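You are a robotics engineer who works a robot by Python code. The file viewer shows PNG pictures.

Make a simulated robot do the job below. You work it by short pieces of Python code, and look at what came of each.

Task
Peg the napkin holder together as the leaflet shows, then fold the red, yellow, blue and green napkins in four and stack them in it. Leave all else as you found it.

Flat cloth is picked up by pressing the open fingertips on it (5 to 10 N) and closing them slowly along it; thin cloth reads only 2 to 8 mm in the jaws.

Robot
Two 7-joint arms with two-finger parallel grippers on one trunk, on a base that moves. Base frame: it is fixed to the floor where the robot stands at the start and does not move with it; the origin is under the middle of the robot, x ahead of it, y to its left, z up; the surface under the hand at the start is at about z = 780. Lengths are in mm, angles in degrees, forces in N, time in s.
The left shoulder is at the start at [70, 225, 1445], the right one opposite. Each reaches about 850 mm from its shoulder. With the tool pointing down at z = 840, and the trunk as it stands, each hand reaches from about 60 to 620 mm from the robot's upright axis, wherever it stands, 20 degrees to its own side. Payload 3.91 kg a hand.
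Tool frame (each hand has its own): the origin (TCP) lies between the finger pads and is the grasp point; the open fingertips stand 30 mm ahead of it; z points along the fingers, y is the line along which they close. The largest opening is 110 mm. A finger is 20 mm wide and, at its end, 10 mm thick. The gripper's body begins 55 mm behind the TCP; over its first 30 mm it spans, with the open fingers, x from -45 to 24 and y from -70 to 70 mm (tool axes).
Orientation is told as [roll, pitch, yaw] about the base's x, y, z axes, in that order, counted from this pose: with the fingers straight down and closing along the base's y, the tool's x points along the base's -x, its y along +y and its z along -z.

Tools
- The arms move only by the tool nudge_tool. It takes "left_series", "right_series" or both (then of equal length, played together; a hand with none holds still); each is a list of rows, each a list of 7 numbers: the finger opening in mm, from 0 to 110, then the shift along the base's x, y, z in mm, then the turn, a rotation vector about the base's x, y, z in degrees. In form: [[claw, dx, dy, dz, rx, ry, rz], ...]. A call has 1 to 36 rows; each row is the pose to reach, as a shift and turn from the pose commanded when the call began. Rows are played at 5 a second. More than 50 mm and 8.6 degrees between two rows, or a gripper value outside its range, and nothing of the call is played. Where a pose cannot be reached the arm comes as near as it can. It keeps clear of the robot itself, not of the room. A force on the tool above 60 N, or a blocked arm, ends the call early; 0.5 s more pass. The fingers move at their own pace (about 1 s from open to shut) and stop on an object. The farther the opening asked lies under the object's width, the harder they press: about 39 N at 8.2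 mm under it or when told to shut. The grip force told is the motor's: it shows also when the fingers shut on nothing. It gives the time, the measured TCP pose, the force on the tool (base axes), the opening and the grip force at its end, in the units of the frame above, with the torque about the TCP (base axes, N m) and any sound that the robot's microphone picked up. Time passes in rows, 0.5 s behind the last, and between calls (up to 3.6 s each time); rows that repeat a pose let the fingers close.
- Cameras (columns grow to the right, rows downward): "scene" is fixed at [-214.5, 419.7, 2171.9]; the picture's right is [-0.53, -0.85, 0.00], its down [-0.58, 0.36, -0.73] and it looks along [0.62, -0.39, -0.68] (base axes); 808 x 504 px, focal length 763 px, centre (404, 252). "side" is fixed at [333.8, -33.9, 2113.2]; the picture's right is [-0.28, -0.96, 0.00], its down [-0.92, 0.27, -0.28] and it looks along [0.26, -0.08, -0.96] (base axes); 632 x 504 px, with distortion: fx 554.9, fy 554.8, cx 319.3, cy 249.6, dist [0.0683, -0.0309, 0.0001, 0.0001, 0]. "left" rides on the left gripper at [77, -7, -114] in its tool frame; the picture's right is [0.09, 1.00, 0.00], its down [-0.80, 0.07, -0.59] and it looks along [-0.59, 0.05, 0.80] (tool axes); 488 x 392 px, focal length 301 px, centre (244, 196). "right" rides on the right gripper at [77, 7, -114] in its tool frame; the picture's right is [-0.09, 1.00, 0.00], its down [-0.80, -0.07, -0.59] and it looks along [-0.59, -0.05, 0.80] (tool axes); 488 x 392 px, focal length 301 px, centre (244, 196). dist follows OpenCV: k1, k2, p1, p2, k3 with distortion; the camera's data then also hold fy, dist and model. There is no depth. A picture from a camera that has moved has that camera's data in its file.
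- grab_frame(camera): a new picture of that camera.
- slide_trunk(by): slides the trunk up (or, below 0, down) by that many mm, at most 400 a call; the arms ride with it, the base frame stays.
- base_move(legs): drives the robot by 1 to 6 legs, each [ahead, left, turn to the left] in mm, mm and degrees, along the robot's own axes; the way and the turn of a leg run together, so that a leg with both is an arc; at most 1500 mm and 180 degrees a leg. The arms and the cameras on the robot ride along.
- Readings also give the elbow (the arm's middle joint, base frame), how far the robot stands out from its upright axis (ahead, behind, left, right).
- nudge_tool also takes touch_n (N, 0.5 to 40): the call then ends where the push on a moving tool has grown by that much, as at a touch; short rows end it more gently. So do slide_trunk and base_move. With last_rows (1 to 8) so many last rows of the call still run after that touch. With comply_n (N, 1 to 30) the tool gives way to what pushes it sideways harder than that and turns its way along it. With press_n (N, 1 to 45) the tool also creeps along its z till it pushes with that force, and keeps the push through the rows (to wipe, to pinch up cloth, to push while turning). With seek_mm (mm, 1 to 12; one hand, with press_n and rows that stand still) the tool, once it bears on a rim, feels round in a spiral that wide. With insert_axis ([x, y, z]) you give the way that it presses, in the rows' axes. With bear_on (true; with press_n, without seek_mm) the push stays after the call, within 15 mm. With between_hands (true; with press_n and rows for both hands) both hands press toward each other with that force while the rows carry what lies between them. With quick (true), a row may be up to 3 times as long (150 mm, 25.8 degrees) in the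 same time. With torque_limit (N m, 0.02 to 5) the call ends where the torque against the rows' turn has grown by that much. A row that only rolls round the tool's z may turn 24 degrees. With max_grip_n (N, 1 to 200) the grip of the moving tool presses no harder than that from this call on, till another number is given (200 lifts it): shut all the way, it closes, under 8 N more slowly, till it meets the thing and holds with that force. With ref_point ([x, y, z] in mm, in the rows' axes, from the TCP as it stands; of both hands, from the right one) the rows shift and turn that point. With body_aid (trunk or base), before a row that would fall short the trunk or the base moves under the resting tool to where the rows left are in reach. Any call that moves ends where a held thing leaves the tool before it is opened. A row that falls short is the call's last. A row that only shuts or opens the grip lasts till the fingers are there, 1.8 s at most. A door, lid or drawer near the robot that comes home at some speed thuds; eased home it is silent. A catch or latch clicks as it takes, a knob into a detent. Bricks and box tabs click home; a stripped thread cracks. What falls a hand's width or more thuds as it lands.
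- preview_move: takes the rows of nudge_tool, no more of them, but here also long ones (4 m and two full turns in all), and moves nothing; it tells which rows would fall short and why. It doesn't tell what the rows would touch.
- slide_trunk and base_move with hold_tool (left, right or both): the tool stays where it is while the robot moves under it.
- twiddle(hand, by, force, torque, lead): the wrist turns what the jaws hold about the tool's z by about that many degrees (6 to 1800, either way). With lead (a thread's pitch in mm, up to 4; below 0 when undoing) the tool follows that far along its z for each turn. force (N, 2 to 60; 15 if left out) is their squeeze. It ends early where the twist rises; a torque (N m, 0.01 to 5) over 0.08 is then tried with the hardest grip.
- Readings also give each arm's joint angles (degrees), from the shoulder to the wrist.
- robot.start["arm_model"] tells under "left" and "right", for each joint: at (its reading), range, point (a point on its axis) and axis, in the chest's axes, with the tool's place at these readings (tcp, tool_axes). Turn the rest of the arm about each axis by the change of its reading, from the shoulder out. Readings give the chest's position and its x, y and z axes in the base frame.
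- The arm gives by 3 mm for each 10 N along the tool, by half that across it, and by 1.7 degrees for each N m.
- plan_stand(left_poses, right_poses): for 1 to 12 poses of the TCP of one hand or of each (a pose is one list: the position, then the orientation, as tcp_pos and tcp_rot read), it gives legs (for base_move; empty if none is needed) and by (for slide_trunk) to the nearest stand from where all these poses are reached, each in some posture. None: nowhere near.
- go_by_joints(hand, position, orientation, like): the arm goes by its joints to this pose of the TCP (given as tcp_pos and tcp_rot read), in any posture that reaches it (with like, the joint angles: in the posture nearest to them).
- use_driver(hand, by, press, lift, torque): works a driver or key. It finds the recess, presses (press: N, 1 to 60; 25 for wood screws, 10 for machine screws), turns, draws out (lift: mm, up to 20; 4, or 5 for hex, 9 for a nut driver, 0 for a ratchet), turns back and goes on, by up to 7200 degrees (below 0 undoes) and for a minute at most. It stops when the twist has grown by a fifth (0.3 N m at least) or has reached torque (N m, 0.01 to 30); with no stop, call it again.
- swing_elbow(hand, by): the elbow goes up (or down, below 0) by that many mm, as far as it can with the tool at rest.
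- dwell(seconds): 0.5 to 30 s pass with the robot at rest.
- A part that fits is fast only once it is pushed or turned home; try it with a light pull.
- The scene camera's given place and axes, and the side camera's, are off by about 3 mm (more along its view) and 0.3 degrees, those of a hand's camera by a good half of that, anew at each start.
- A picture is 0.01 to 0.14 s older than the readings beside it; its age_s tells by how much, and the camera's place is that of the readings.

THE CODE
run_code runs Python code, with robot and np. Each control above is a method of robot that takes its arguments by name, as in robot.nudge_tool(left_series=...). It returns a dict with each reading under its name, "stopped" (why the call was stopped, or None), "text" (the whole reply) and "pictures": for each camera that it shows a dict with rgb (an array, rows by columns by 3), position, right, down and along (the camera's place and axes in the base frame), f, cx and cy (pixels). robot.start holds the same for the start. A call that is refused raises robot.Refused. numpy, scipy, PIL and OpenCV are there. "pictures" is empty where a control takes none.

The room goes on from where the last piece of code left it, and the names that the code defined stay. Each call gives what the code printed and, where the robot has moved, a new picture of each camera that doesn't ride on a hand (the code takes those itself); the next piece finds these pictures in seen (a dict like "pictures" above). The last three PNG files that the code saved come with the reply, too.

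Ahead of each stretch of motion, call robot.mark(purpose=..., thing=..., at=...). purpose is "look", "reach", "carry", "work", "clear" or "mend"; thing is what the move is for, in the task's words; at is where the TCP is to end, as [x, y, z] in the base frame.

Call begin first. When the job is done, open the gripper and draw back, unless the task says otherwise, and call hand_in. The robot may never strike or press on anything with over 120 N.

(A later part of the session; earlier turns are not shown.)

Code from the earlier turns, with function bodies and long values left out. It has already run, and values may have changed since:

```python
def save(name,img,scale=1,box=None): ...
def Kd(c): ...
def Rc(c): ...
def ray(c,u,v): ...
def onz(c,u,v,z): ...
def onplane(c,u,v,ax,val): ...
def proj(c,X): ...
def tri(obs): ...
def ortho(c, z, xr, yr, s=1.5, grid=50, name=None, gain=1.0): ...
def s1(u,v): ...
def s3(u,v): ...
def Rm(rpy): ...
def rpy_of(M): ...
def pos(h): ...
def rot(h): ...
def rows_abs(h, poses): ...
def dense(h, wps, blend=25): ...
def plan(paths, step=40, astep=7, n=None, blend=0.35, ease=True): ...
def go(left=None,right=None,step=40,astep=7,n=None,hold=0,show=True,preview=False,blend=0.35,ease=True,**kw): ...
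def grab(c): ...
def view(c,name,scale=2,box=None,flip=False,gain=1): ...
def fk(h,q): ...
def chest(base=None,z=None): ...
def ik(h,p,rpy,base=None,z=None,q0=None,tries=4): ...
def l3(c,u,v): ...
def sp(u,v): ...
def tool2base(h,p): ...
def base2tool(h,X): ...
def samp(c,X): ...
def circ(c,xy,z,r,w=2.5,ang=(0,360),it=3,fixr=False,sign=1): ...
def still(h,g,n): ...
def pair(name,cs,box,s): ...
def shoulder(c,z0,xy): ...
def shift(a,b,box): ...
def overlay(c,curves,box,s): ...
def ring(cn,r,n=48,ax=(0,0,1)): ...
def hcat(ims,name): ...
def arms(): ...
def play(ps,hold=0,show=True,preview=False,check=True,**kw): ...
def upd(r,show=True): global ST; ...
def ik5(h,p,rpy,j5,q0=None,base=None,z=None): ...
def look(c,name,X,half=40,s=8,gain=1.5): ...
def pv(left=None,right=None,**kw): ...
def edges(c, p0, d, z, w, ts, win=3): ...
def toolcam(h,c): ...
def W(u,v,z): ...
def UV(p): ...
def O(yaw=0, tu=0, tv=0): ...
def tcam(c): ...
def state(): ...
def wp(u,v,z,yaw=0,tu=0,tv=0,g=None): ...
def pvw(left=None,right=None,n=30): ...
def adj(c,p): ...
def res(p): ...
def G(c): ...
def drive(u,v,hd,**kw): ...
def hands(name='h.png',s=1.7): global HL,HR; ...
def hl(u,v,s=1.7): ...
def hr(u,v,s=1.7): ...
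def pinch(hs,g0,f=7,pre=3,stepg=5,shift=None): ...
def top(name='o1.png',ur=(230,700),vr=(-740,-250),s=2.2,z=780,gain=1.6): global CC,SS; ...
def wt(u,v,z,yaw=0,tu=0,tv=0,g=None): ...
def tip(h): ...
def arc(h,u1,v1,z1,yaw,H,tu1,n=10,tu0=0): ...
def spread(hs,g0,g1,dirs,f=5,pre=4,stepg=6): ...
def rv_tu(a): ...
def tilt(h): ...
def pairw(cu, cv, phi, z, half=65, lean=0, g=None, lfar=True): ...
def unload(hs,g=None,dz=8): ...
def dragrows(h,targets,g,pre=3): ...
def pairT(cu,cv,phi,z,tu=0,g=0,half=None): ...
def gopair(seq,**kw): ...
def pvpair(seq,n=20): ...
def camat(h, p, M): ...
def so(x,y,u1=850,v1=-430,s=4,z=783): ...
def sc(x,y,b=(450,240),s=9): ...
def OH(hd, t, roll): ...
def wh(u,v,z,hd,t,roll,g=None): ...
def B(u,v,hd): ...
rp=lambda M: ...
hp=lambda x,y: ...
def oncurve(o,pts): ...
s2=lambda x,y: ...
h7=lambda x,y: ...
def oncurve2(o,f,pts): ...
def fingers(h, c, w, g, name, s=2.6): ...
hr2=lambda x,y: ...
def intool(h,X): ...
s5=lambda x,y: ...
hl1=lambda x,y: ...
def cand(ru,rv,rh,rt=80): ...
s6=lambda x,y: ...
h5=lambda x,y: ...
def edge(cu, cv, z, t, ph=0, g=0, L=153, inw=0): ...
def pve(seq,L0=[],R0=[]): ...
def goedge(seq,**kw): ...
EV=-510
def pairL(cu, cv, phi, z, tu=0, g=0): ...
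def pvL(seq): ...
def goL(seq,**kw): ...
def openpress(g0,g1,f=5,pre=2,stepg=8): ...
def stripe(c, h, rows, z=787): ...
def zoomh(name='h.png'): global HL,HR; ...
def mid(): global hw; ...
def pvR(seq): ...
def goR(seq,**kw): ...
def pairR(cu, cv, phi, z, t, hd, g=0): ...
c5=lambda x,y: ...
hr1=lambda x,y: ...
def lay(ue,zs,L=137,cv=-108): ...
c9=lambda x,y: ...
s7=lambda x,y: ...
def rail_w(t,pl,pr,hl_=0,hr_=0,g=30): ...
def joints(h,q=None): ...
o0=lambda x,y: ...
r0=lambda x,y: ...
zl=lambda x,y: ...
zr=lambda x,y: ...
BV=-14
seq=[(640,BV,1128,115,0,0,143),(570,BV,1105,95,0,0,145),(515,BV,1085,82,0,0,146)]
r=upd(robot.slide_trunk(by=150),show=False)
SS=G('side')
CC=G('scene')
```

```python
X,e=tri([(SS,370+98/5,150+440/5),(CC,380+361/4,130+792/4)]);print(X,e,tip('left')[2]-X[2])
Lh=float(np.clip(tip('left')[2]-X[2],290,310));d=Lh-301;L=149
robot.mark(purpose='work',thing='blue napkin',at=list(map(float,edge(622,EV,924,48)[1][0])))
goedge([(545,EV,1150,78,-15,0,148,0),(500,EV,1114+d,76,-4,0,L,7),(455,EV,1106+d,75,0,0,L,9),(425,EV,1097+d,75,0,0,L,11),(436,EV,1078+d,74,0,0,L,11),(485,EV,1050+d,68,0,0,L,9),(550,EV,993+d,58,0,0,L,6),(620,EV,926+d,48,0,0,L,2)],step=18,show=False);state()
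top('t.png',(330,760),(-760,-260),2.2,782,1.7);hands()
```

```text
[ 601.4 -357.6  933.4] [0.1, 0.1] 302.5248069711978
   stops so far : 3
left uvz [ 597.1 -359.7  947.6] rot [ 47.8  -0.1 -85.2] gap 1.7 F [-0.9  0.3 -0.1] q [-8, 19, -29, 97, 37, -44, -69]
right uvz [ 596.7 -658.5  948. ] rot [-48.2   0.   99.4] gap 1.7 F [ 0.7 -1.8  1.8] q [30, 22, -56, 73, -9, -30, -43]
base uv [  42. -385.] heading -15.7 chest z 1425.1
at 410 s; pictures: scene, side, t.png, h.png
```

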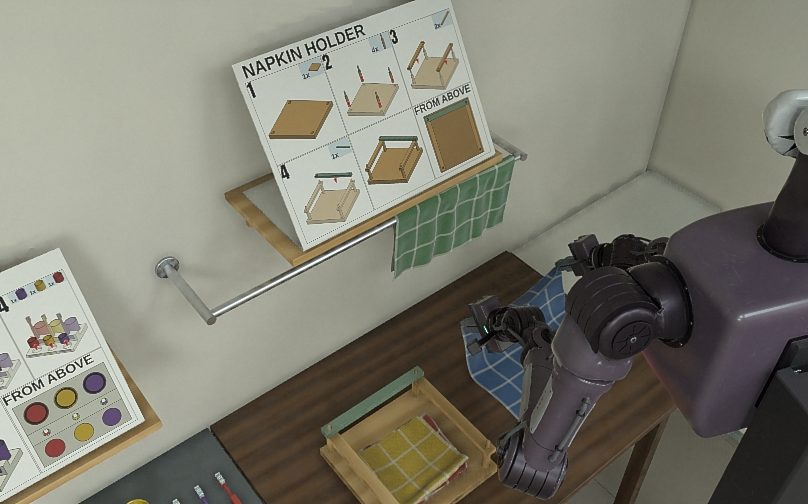

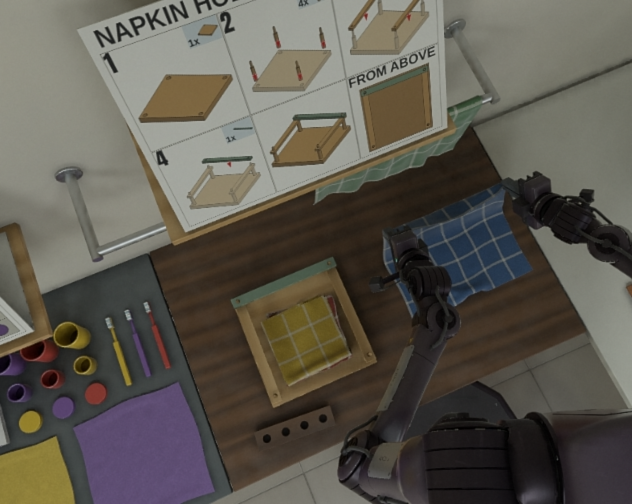

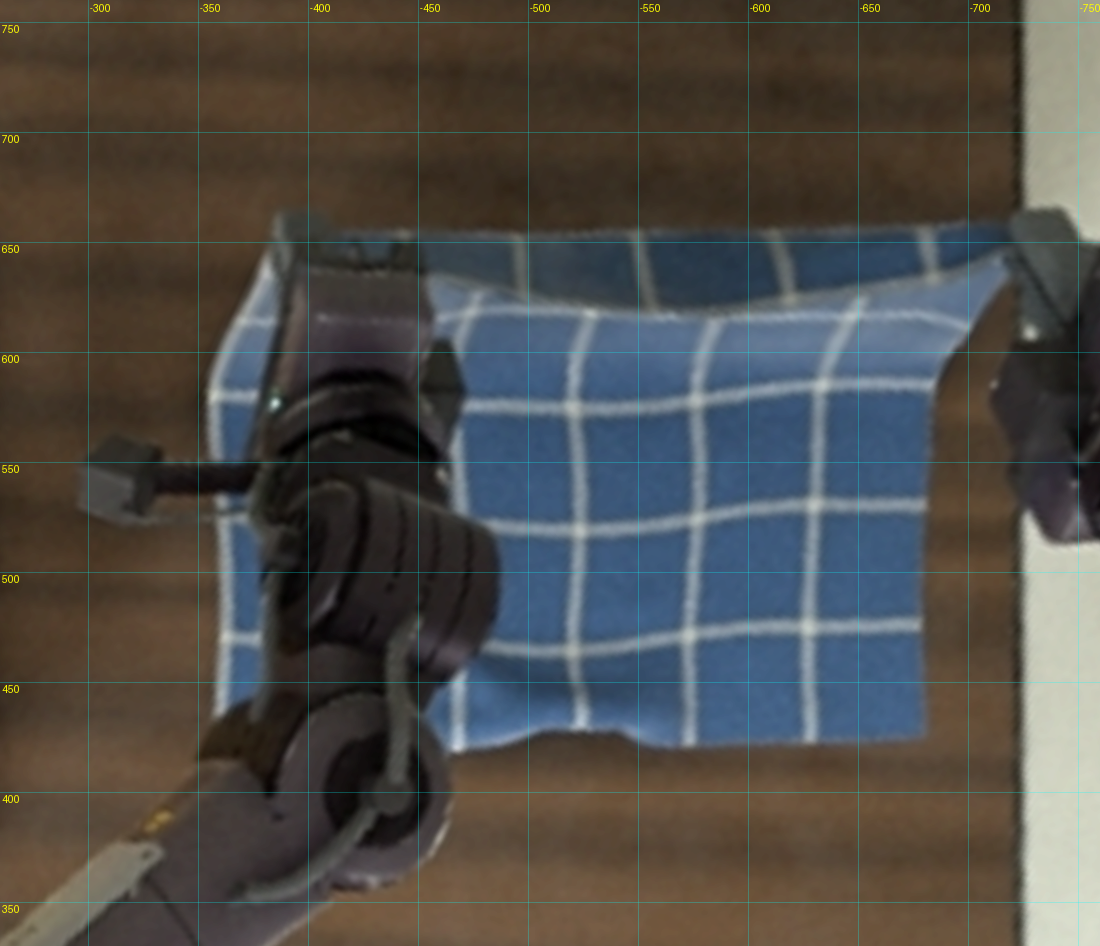

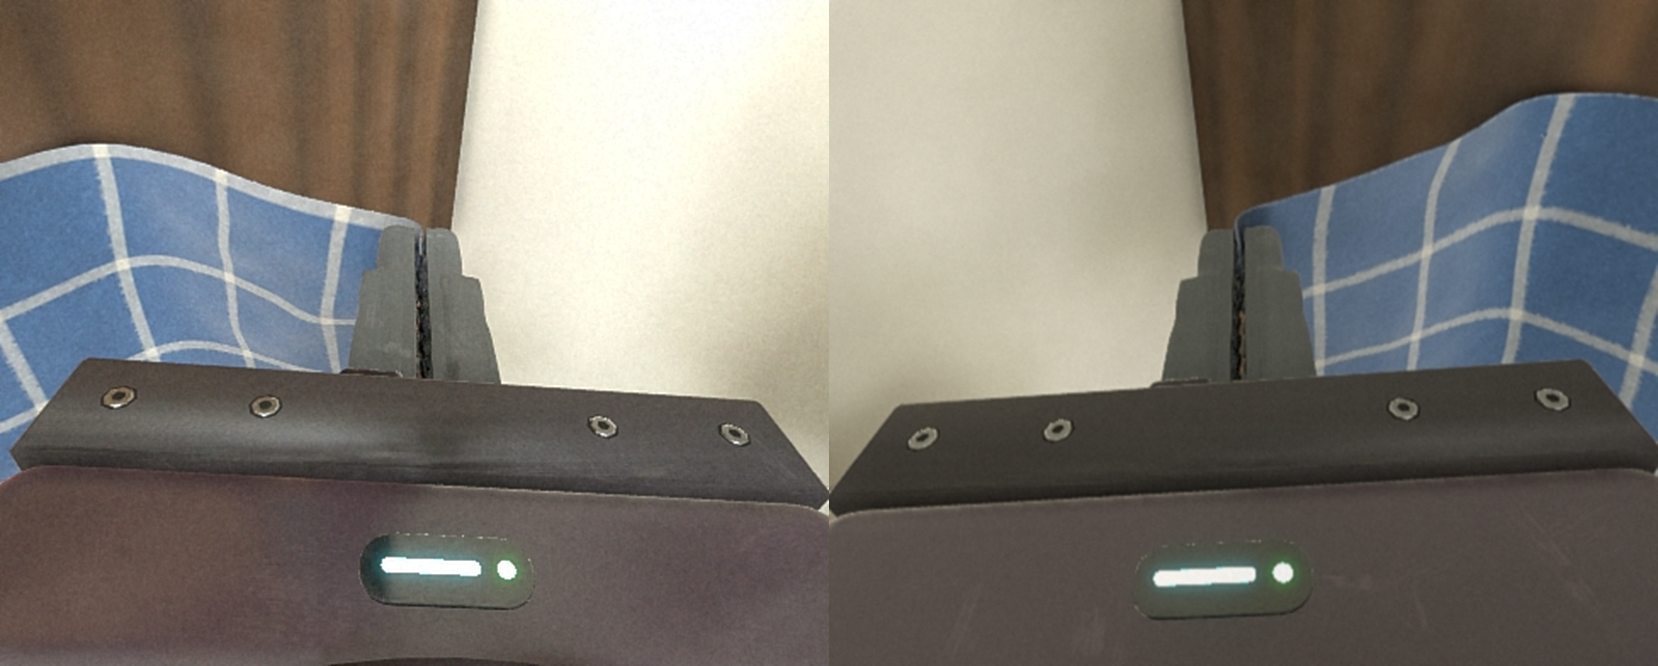

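```python
top('t.png',(390,520),(-700,-420),5,782,1.8);view(CC,'s.png',8,(500,330,660,440),gain=1.6)
```

```text
at 410 s; pictures: t.png, s.png
```

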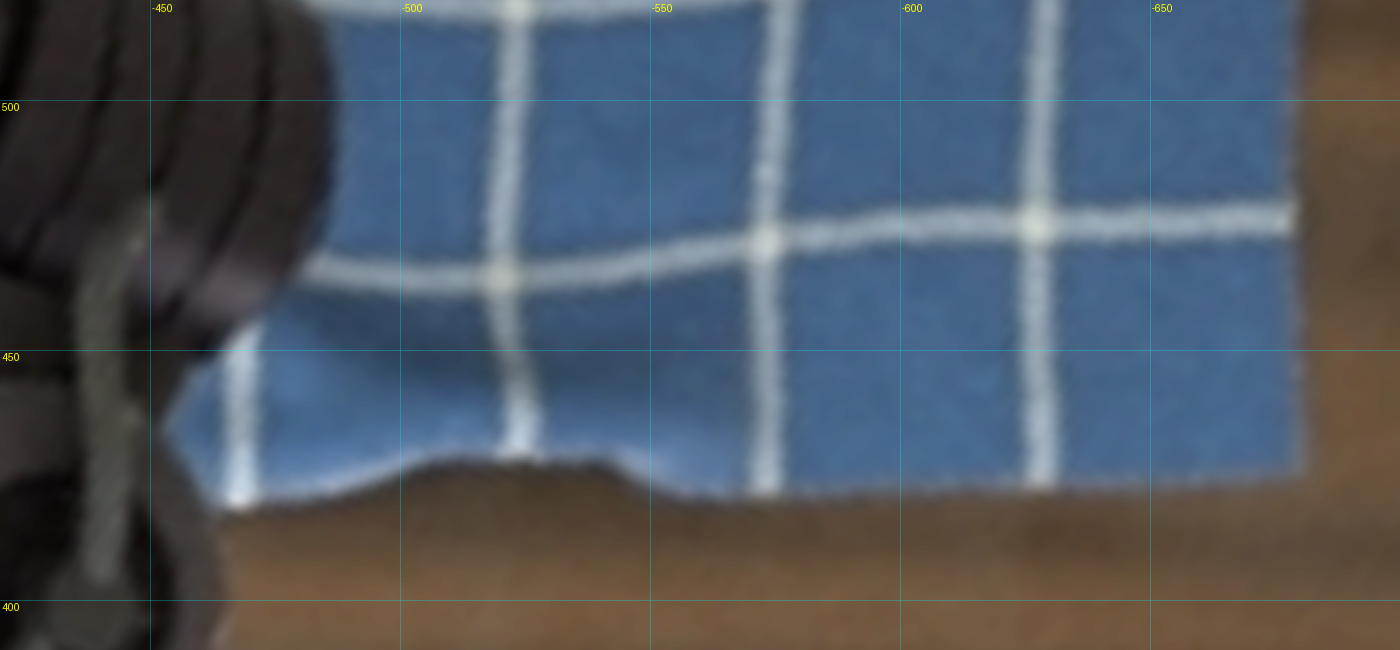

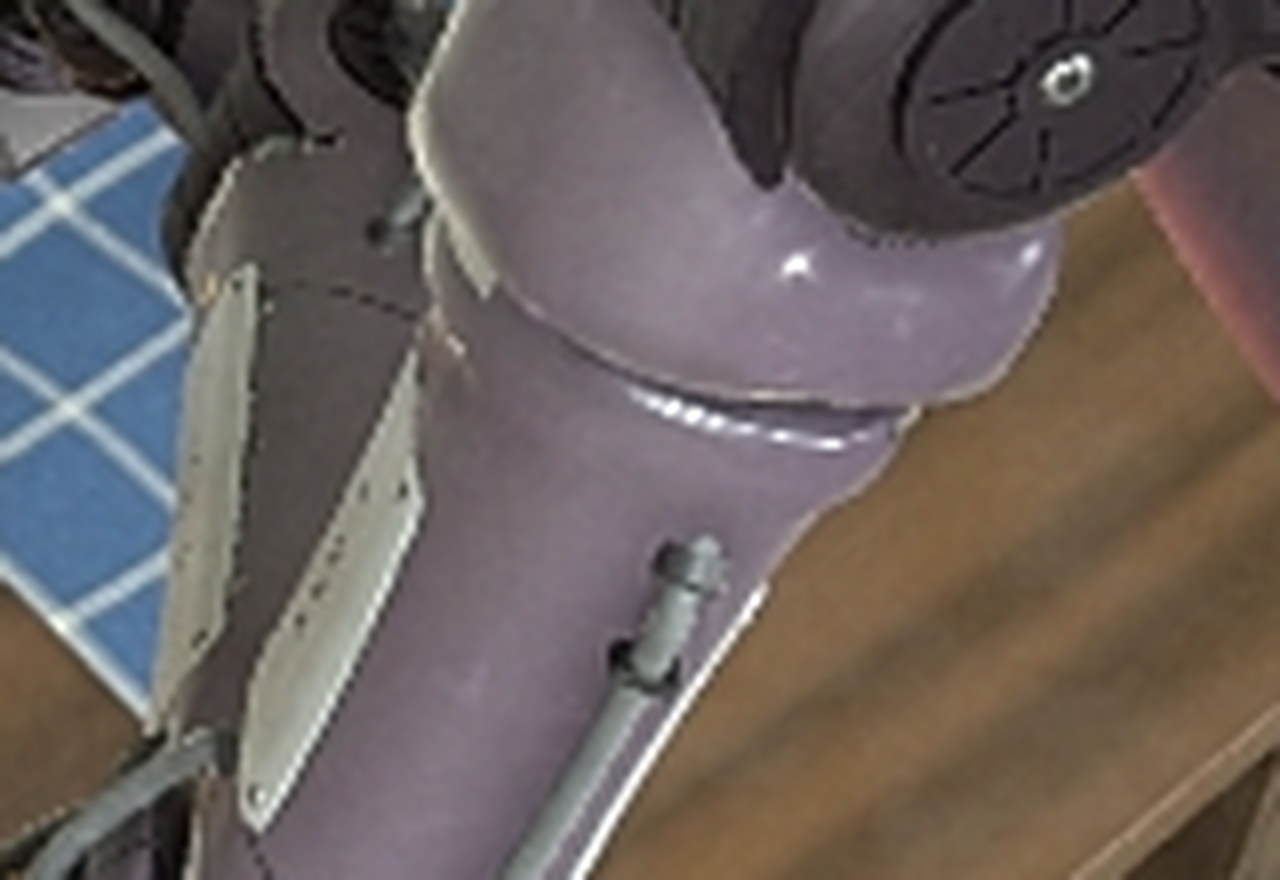

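```python
robot.mark(purpose='work',thing='blue napkin',at=list(map(float,edge(662,EV,915,48)[1][0])))
goedge([(662,EV,916,48,0,0,L,1)],step=14,show=False)
top('t.png',(330,760),(-760,-260),2.6,782,1.7)
```

```text
stops so far : 3
at 412 s; pictures: scene, side, t.png
```

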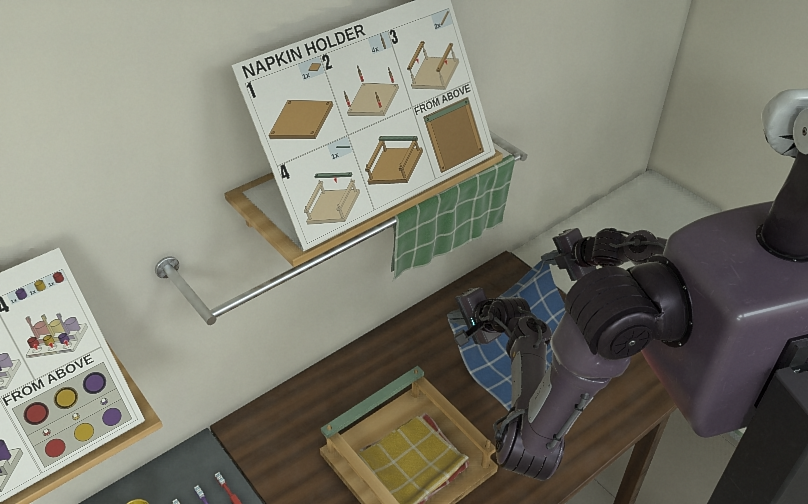

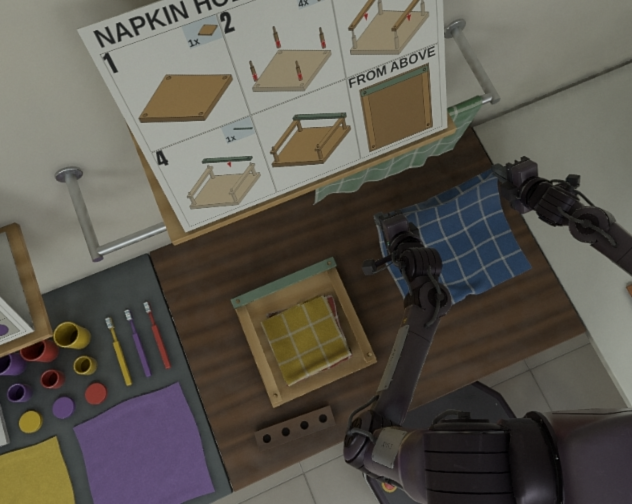

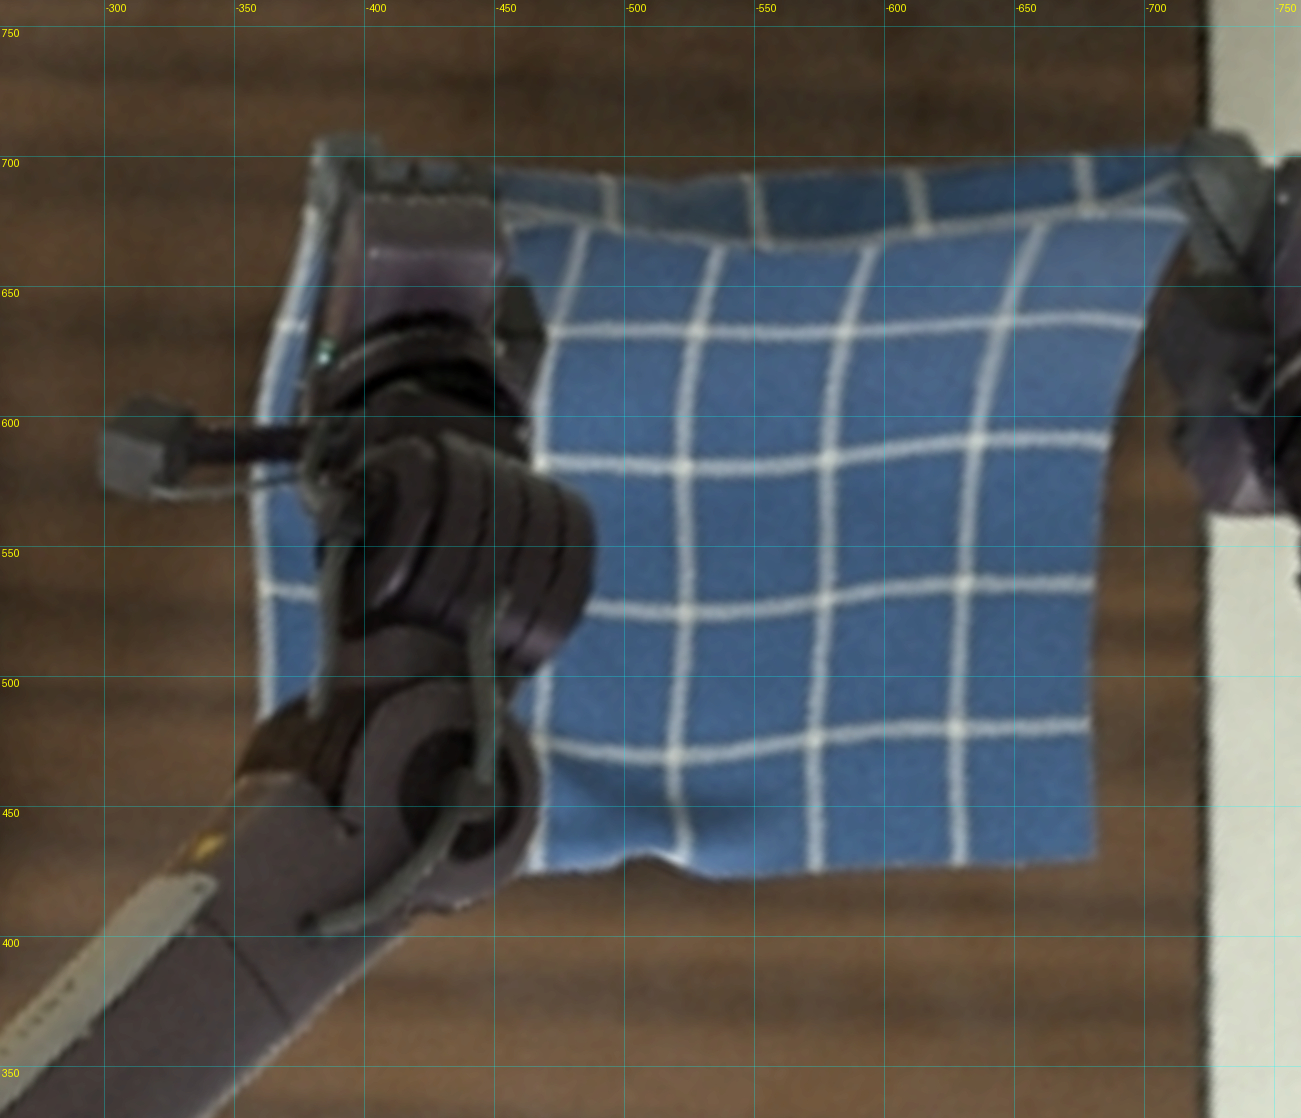

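```python
goedge([(678,EV,914,48,0,0,L,1)],step=9,show=False)
top('t.png',(330,760),(-760,-260),2.6,782,1.7);view(CC,'s.png',8,(450,330,560,430),gain=1.6)
```

```text
stops so far : 3
at 413 s; pictures: scene, side, t.png, s.png
```

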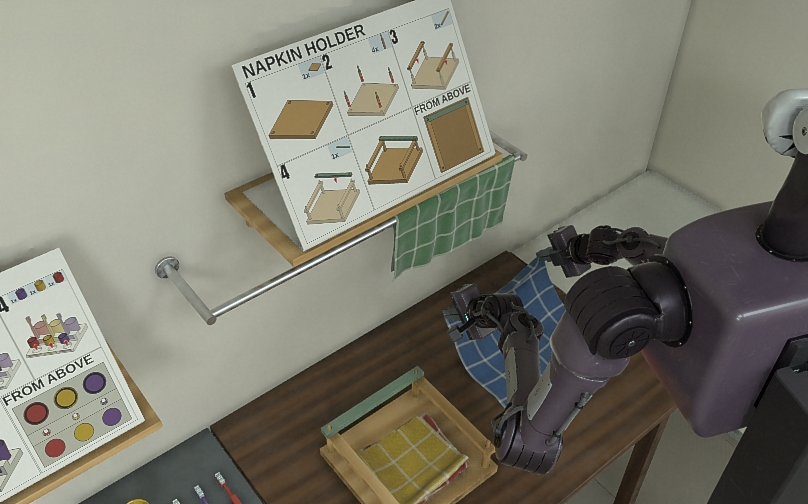

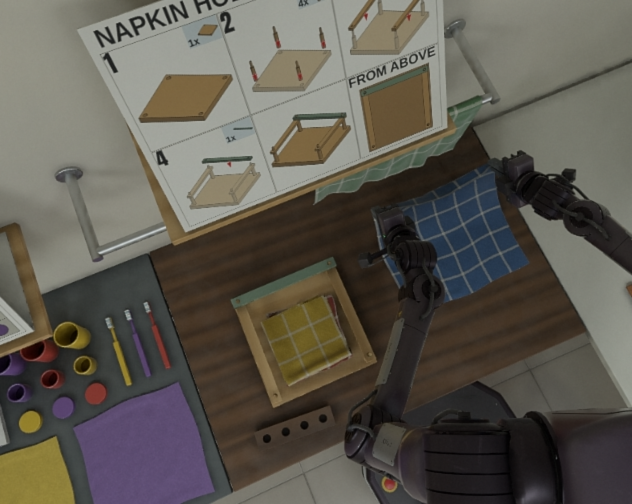

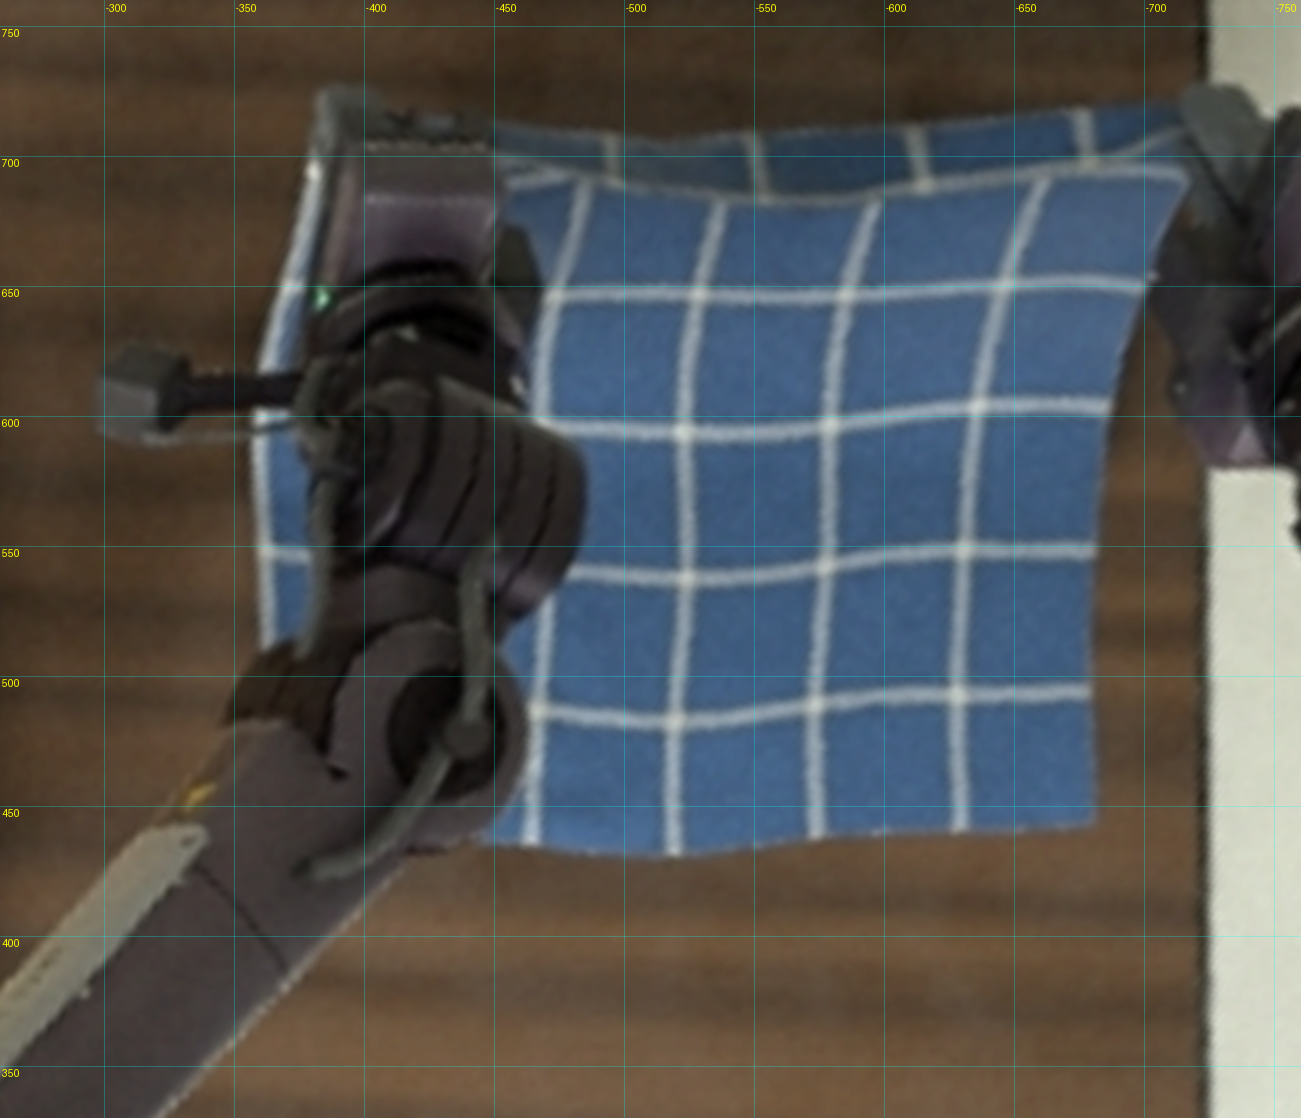

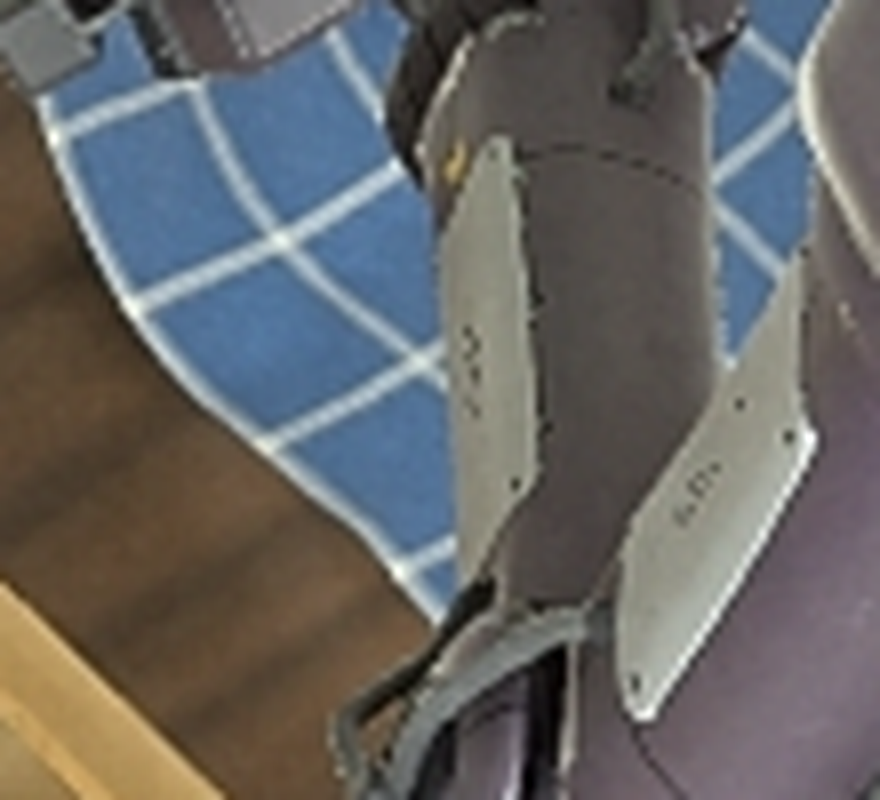

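```python
robot.mark(purpose='work',thing='blue napkin',at=list(map(float,edge(457,-519.5,797,45)[1][0])))
goedge([(630,-512,924,47,0,0,150),(580,-515,921,47,0,0,150),(528,-517,897,46,0,0,151),(487,-519,856,45,0,0,151),(464,-519.5,816,45,0,0,151),(457,-519.5,797,45,0,0,151)],step=18,show=False);state()
top('t.png',(330,760),(-760,-260),2.2,784,1.7);hands()
```

```text
stops so far : 3
left uvz [ 435.7 -368.5  818.3] rot [ 45.    0.1 -83.2] gap 1.7 F [0.6 1.2 0. ] q [-17, 12, -43, 81, 50, -26, -61]
right uvz [ 435.4 -670.5  818.2] rot [-45.1  -0.3  97.3] gap 1.7 F [ 2.  -2.4  0. ] q [12, 31, -63, 74, 8, -19, -46]
base uv [  42. -385.] heading -15.7 chest z 1425.1
at 418 s; pictures: scene, side, t.png, h.png
```

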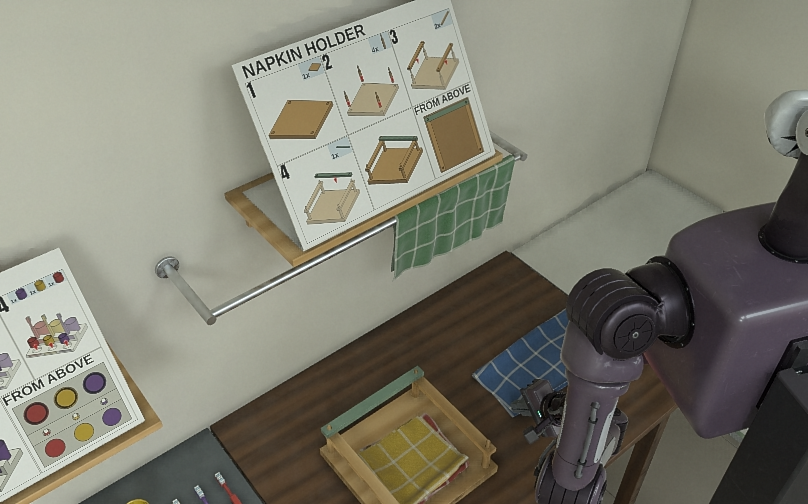

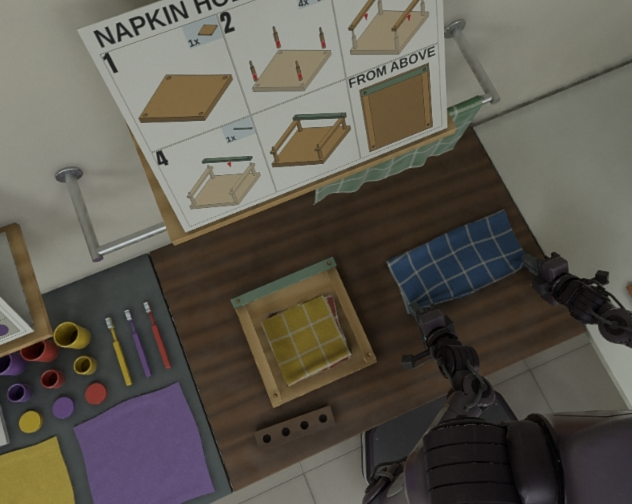

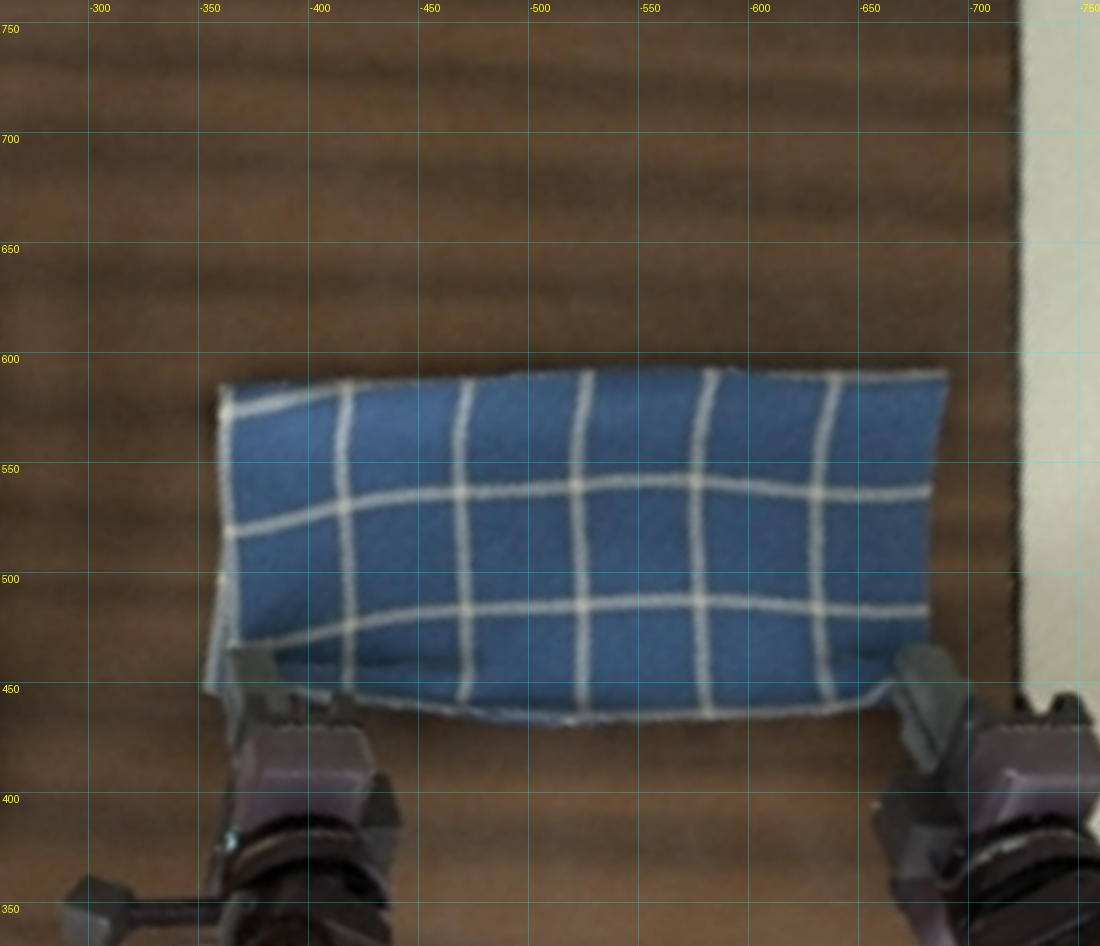

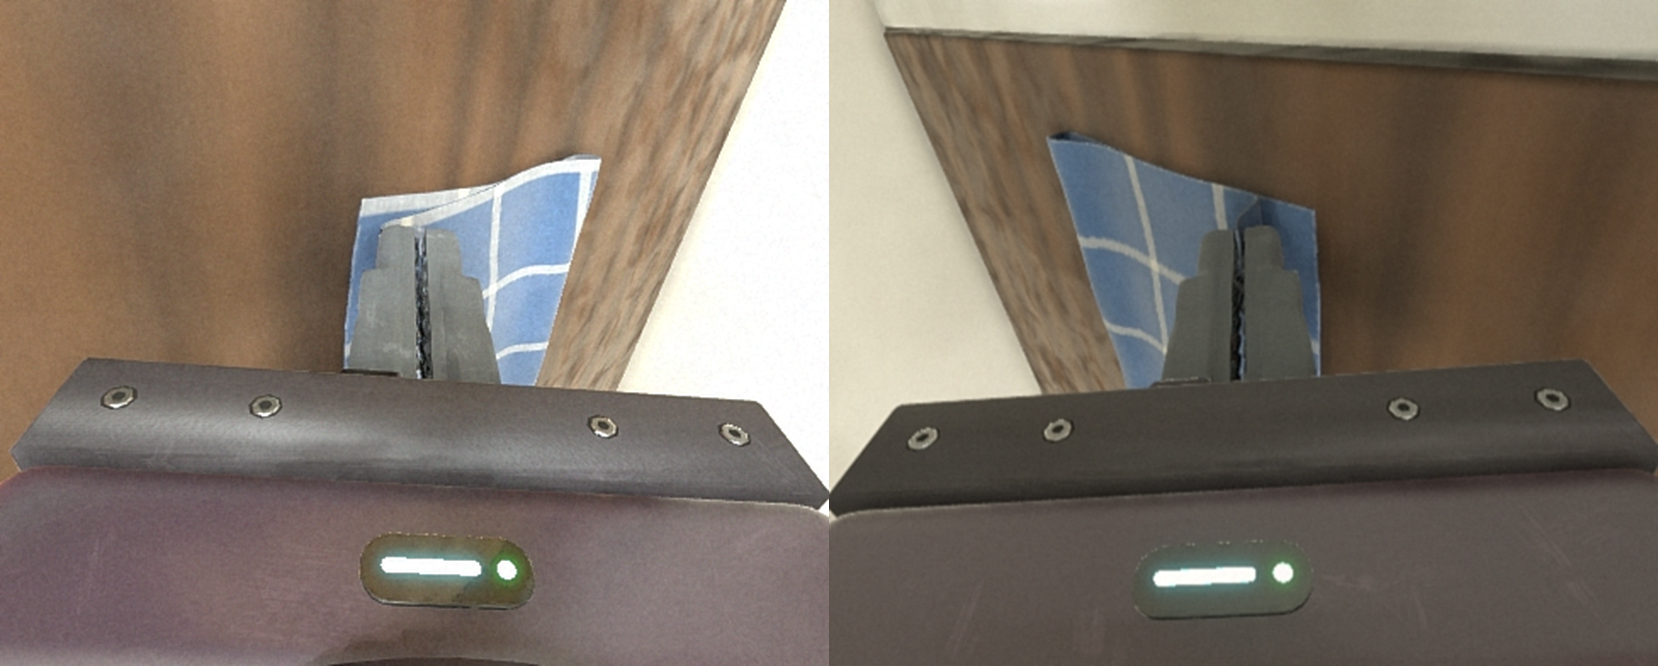

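```python
robot.mark(purpose='mend',thing='blue napkin',at=list(map(float,edge(625,-518,885,50)[1][0])))
goedge([(475,-519,850,45,0,0,151),(530,-518,915,46,0,0,151),(600,-517,935,48,0,0,151),(645,-517,910,50,0,0,151),(635,-517,880,50,0,0,151),(580,-517,872,50,0,0,151)],step=20,show=False);state()
top('t.png',(330,760),(-760,-260),2.2,784,1.7);hands()
```

```text
stops so far : 3
left uvz [ 557.2 -366.   890.4] rot [ 49.8   0.  -82.6] gap 1.7 F [-0.4  0.  -0.5] q [-9, 15, -35, 88, 45, -34, -66]
right uvz [ 557.2 -668.6  890.7] rot [-49.7   0.1  97. ] gap 1.7 F [ 1.6 -0.2  2. ] q [24, 23, -59, 69, 1, -23, -46]
base uv [  42. -385.] heading -15.7 chest z 1425.1
at 423 s; pictures: scene, side, t.png, h.png
```

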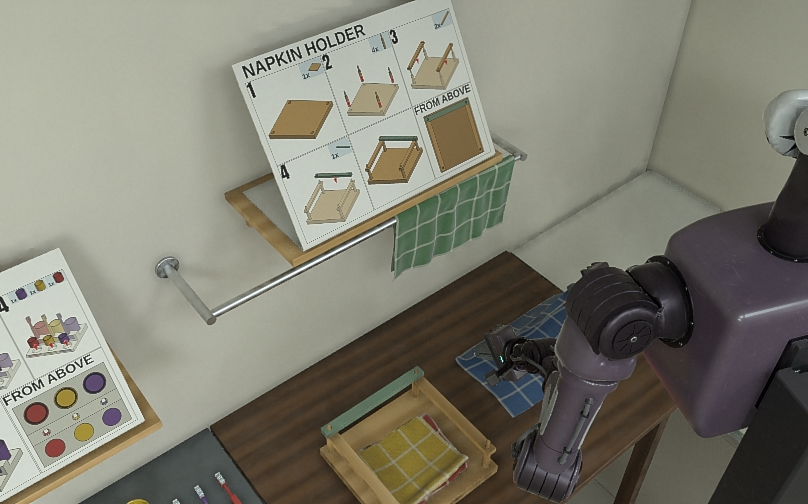

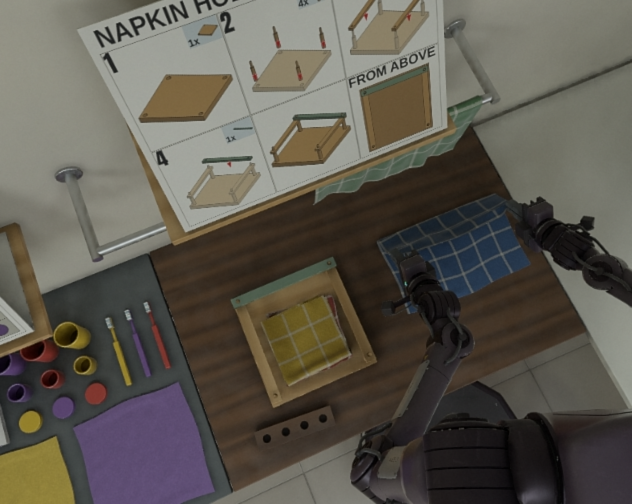

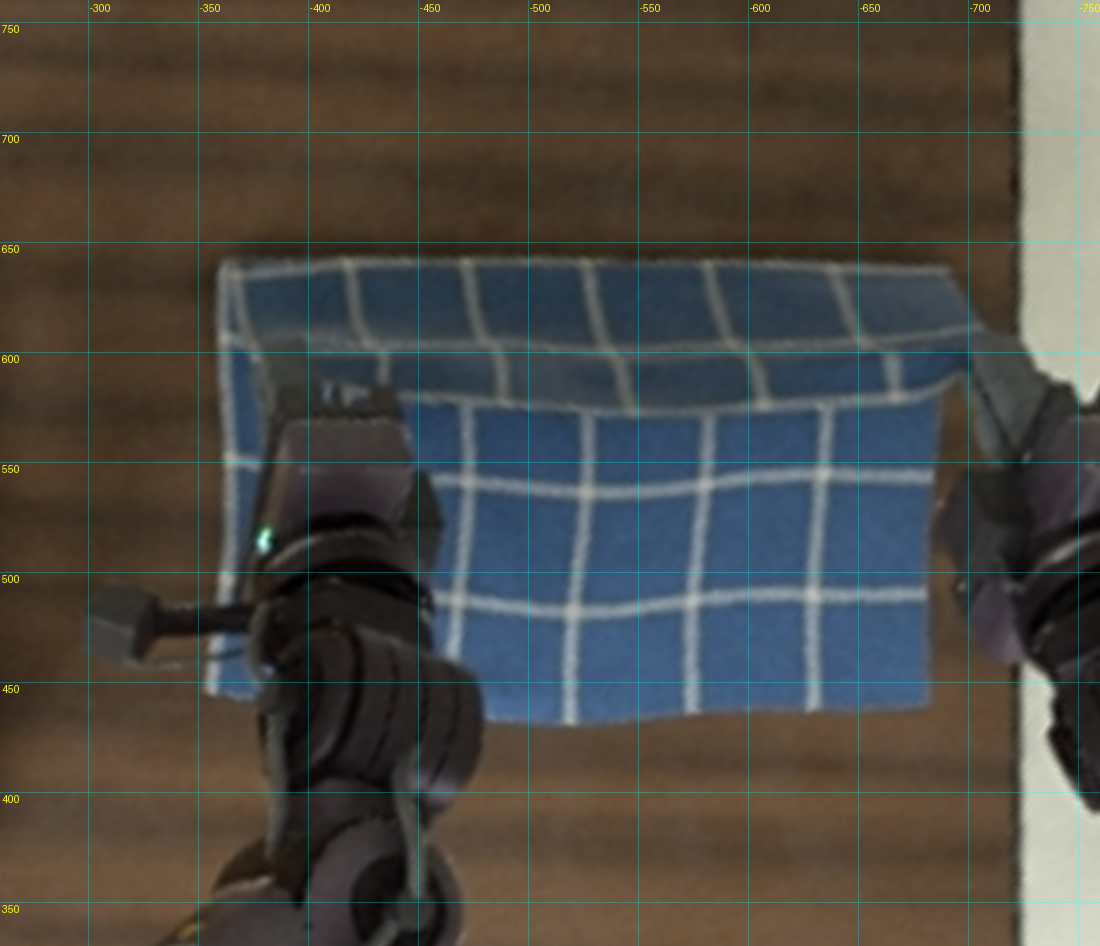

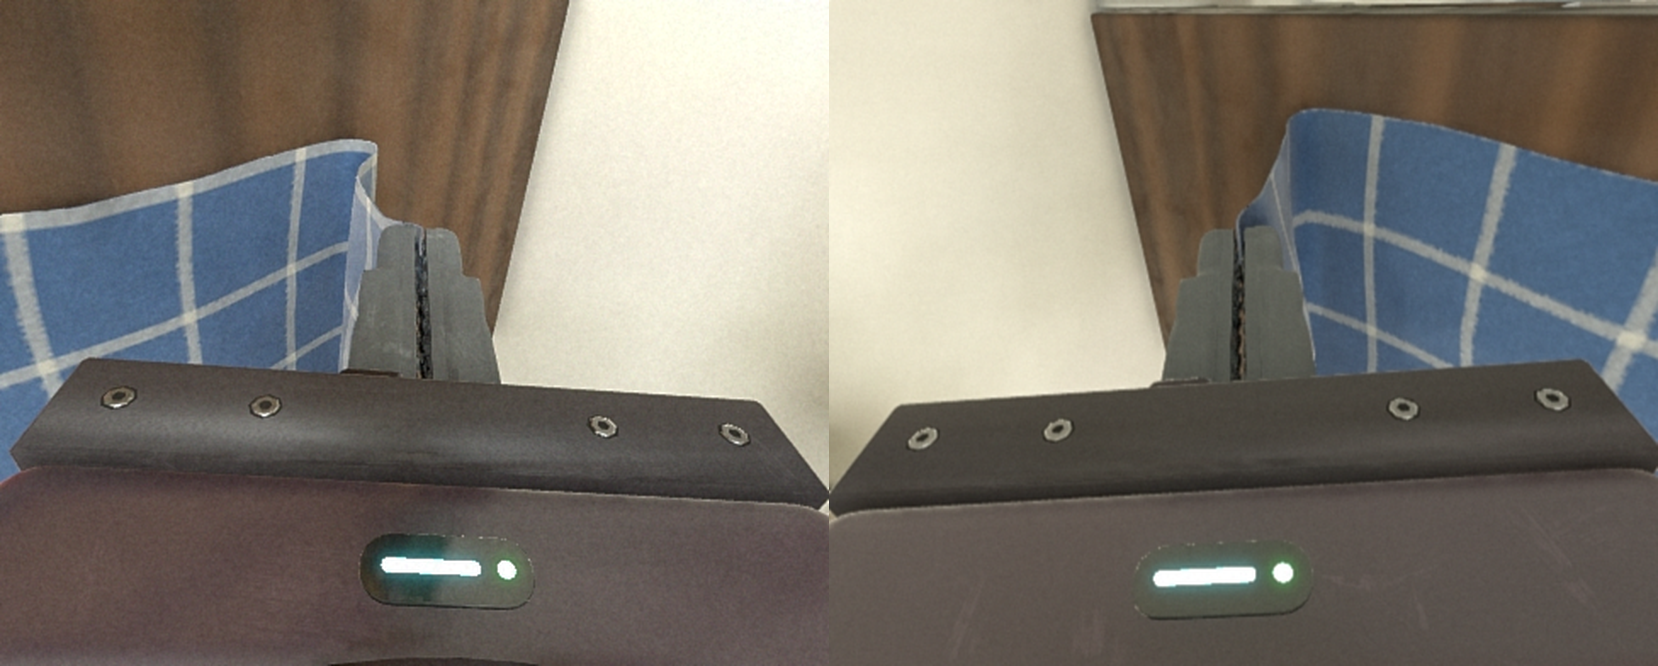

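```python
robot.mark(purpose='work',thing='blue napkin',at=list(map(float,edge(457,-517.5,797,46,-1.2)[1][0])))
goedge([(525,-517,845,49,-0.5,0,152),(485,-517.5,816,47,-1,0,152),(457,-517.5,797,46,-1.2,0,152)],step=14,show=False);state()
top('t.png',(330,760),(-760,-260),2.2,784,1.7);hands()
```

```text
stops so far : 3
left uvz [ 438.  -365.1  818.6] rot [ 46.1   0.2 -84.2] gap 1.7 F [-0.6  0.9 -0.8] q [-18, 12, -41, 81, 49, -24, -62]
right uvz [ 433.  -668.5  818.2] rot [-46.3   0.3  95.5] gap 1.7 F [ 0.7 -2.3 -0.1] q [11, 31, -64, 75, 12, -20, -46]
base uv [  42. -385.] heading -15.7 chest z 1424.3
at 427 s; pictures: scene, side, t.png, h.png
```

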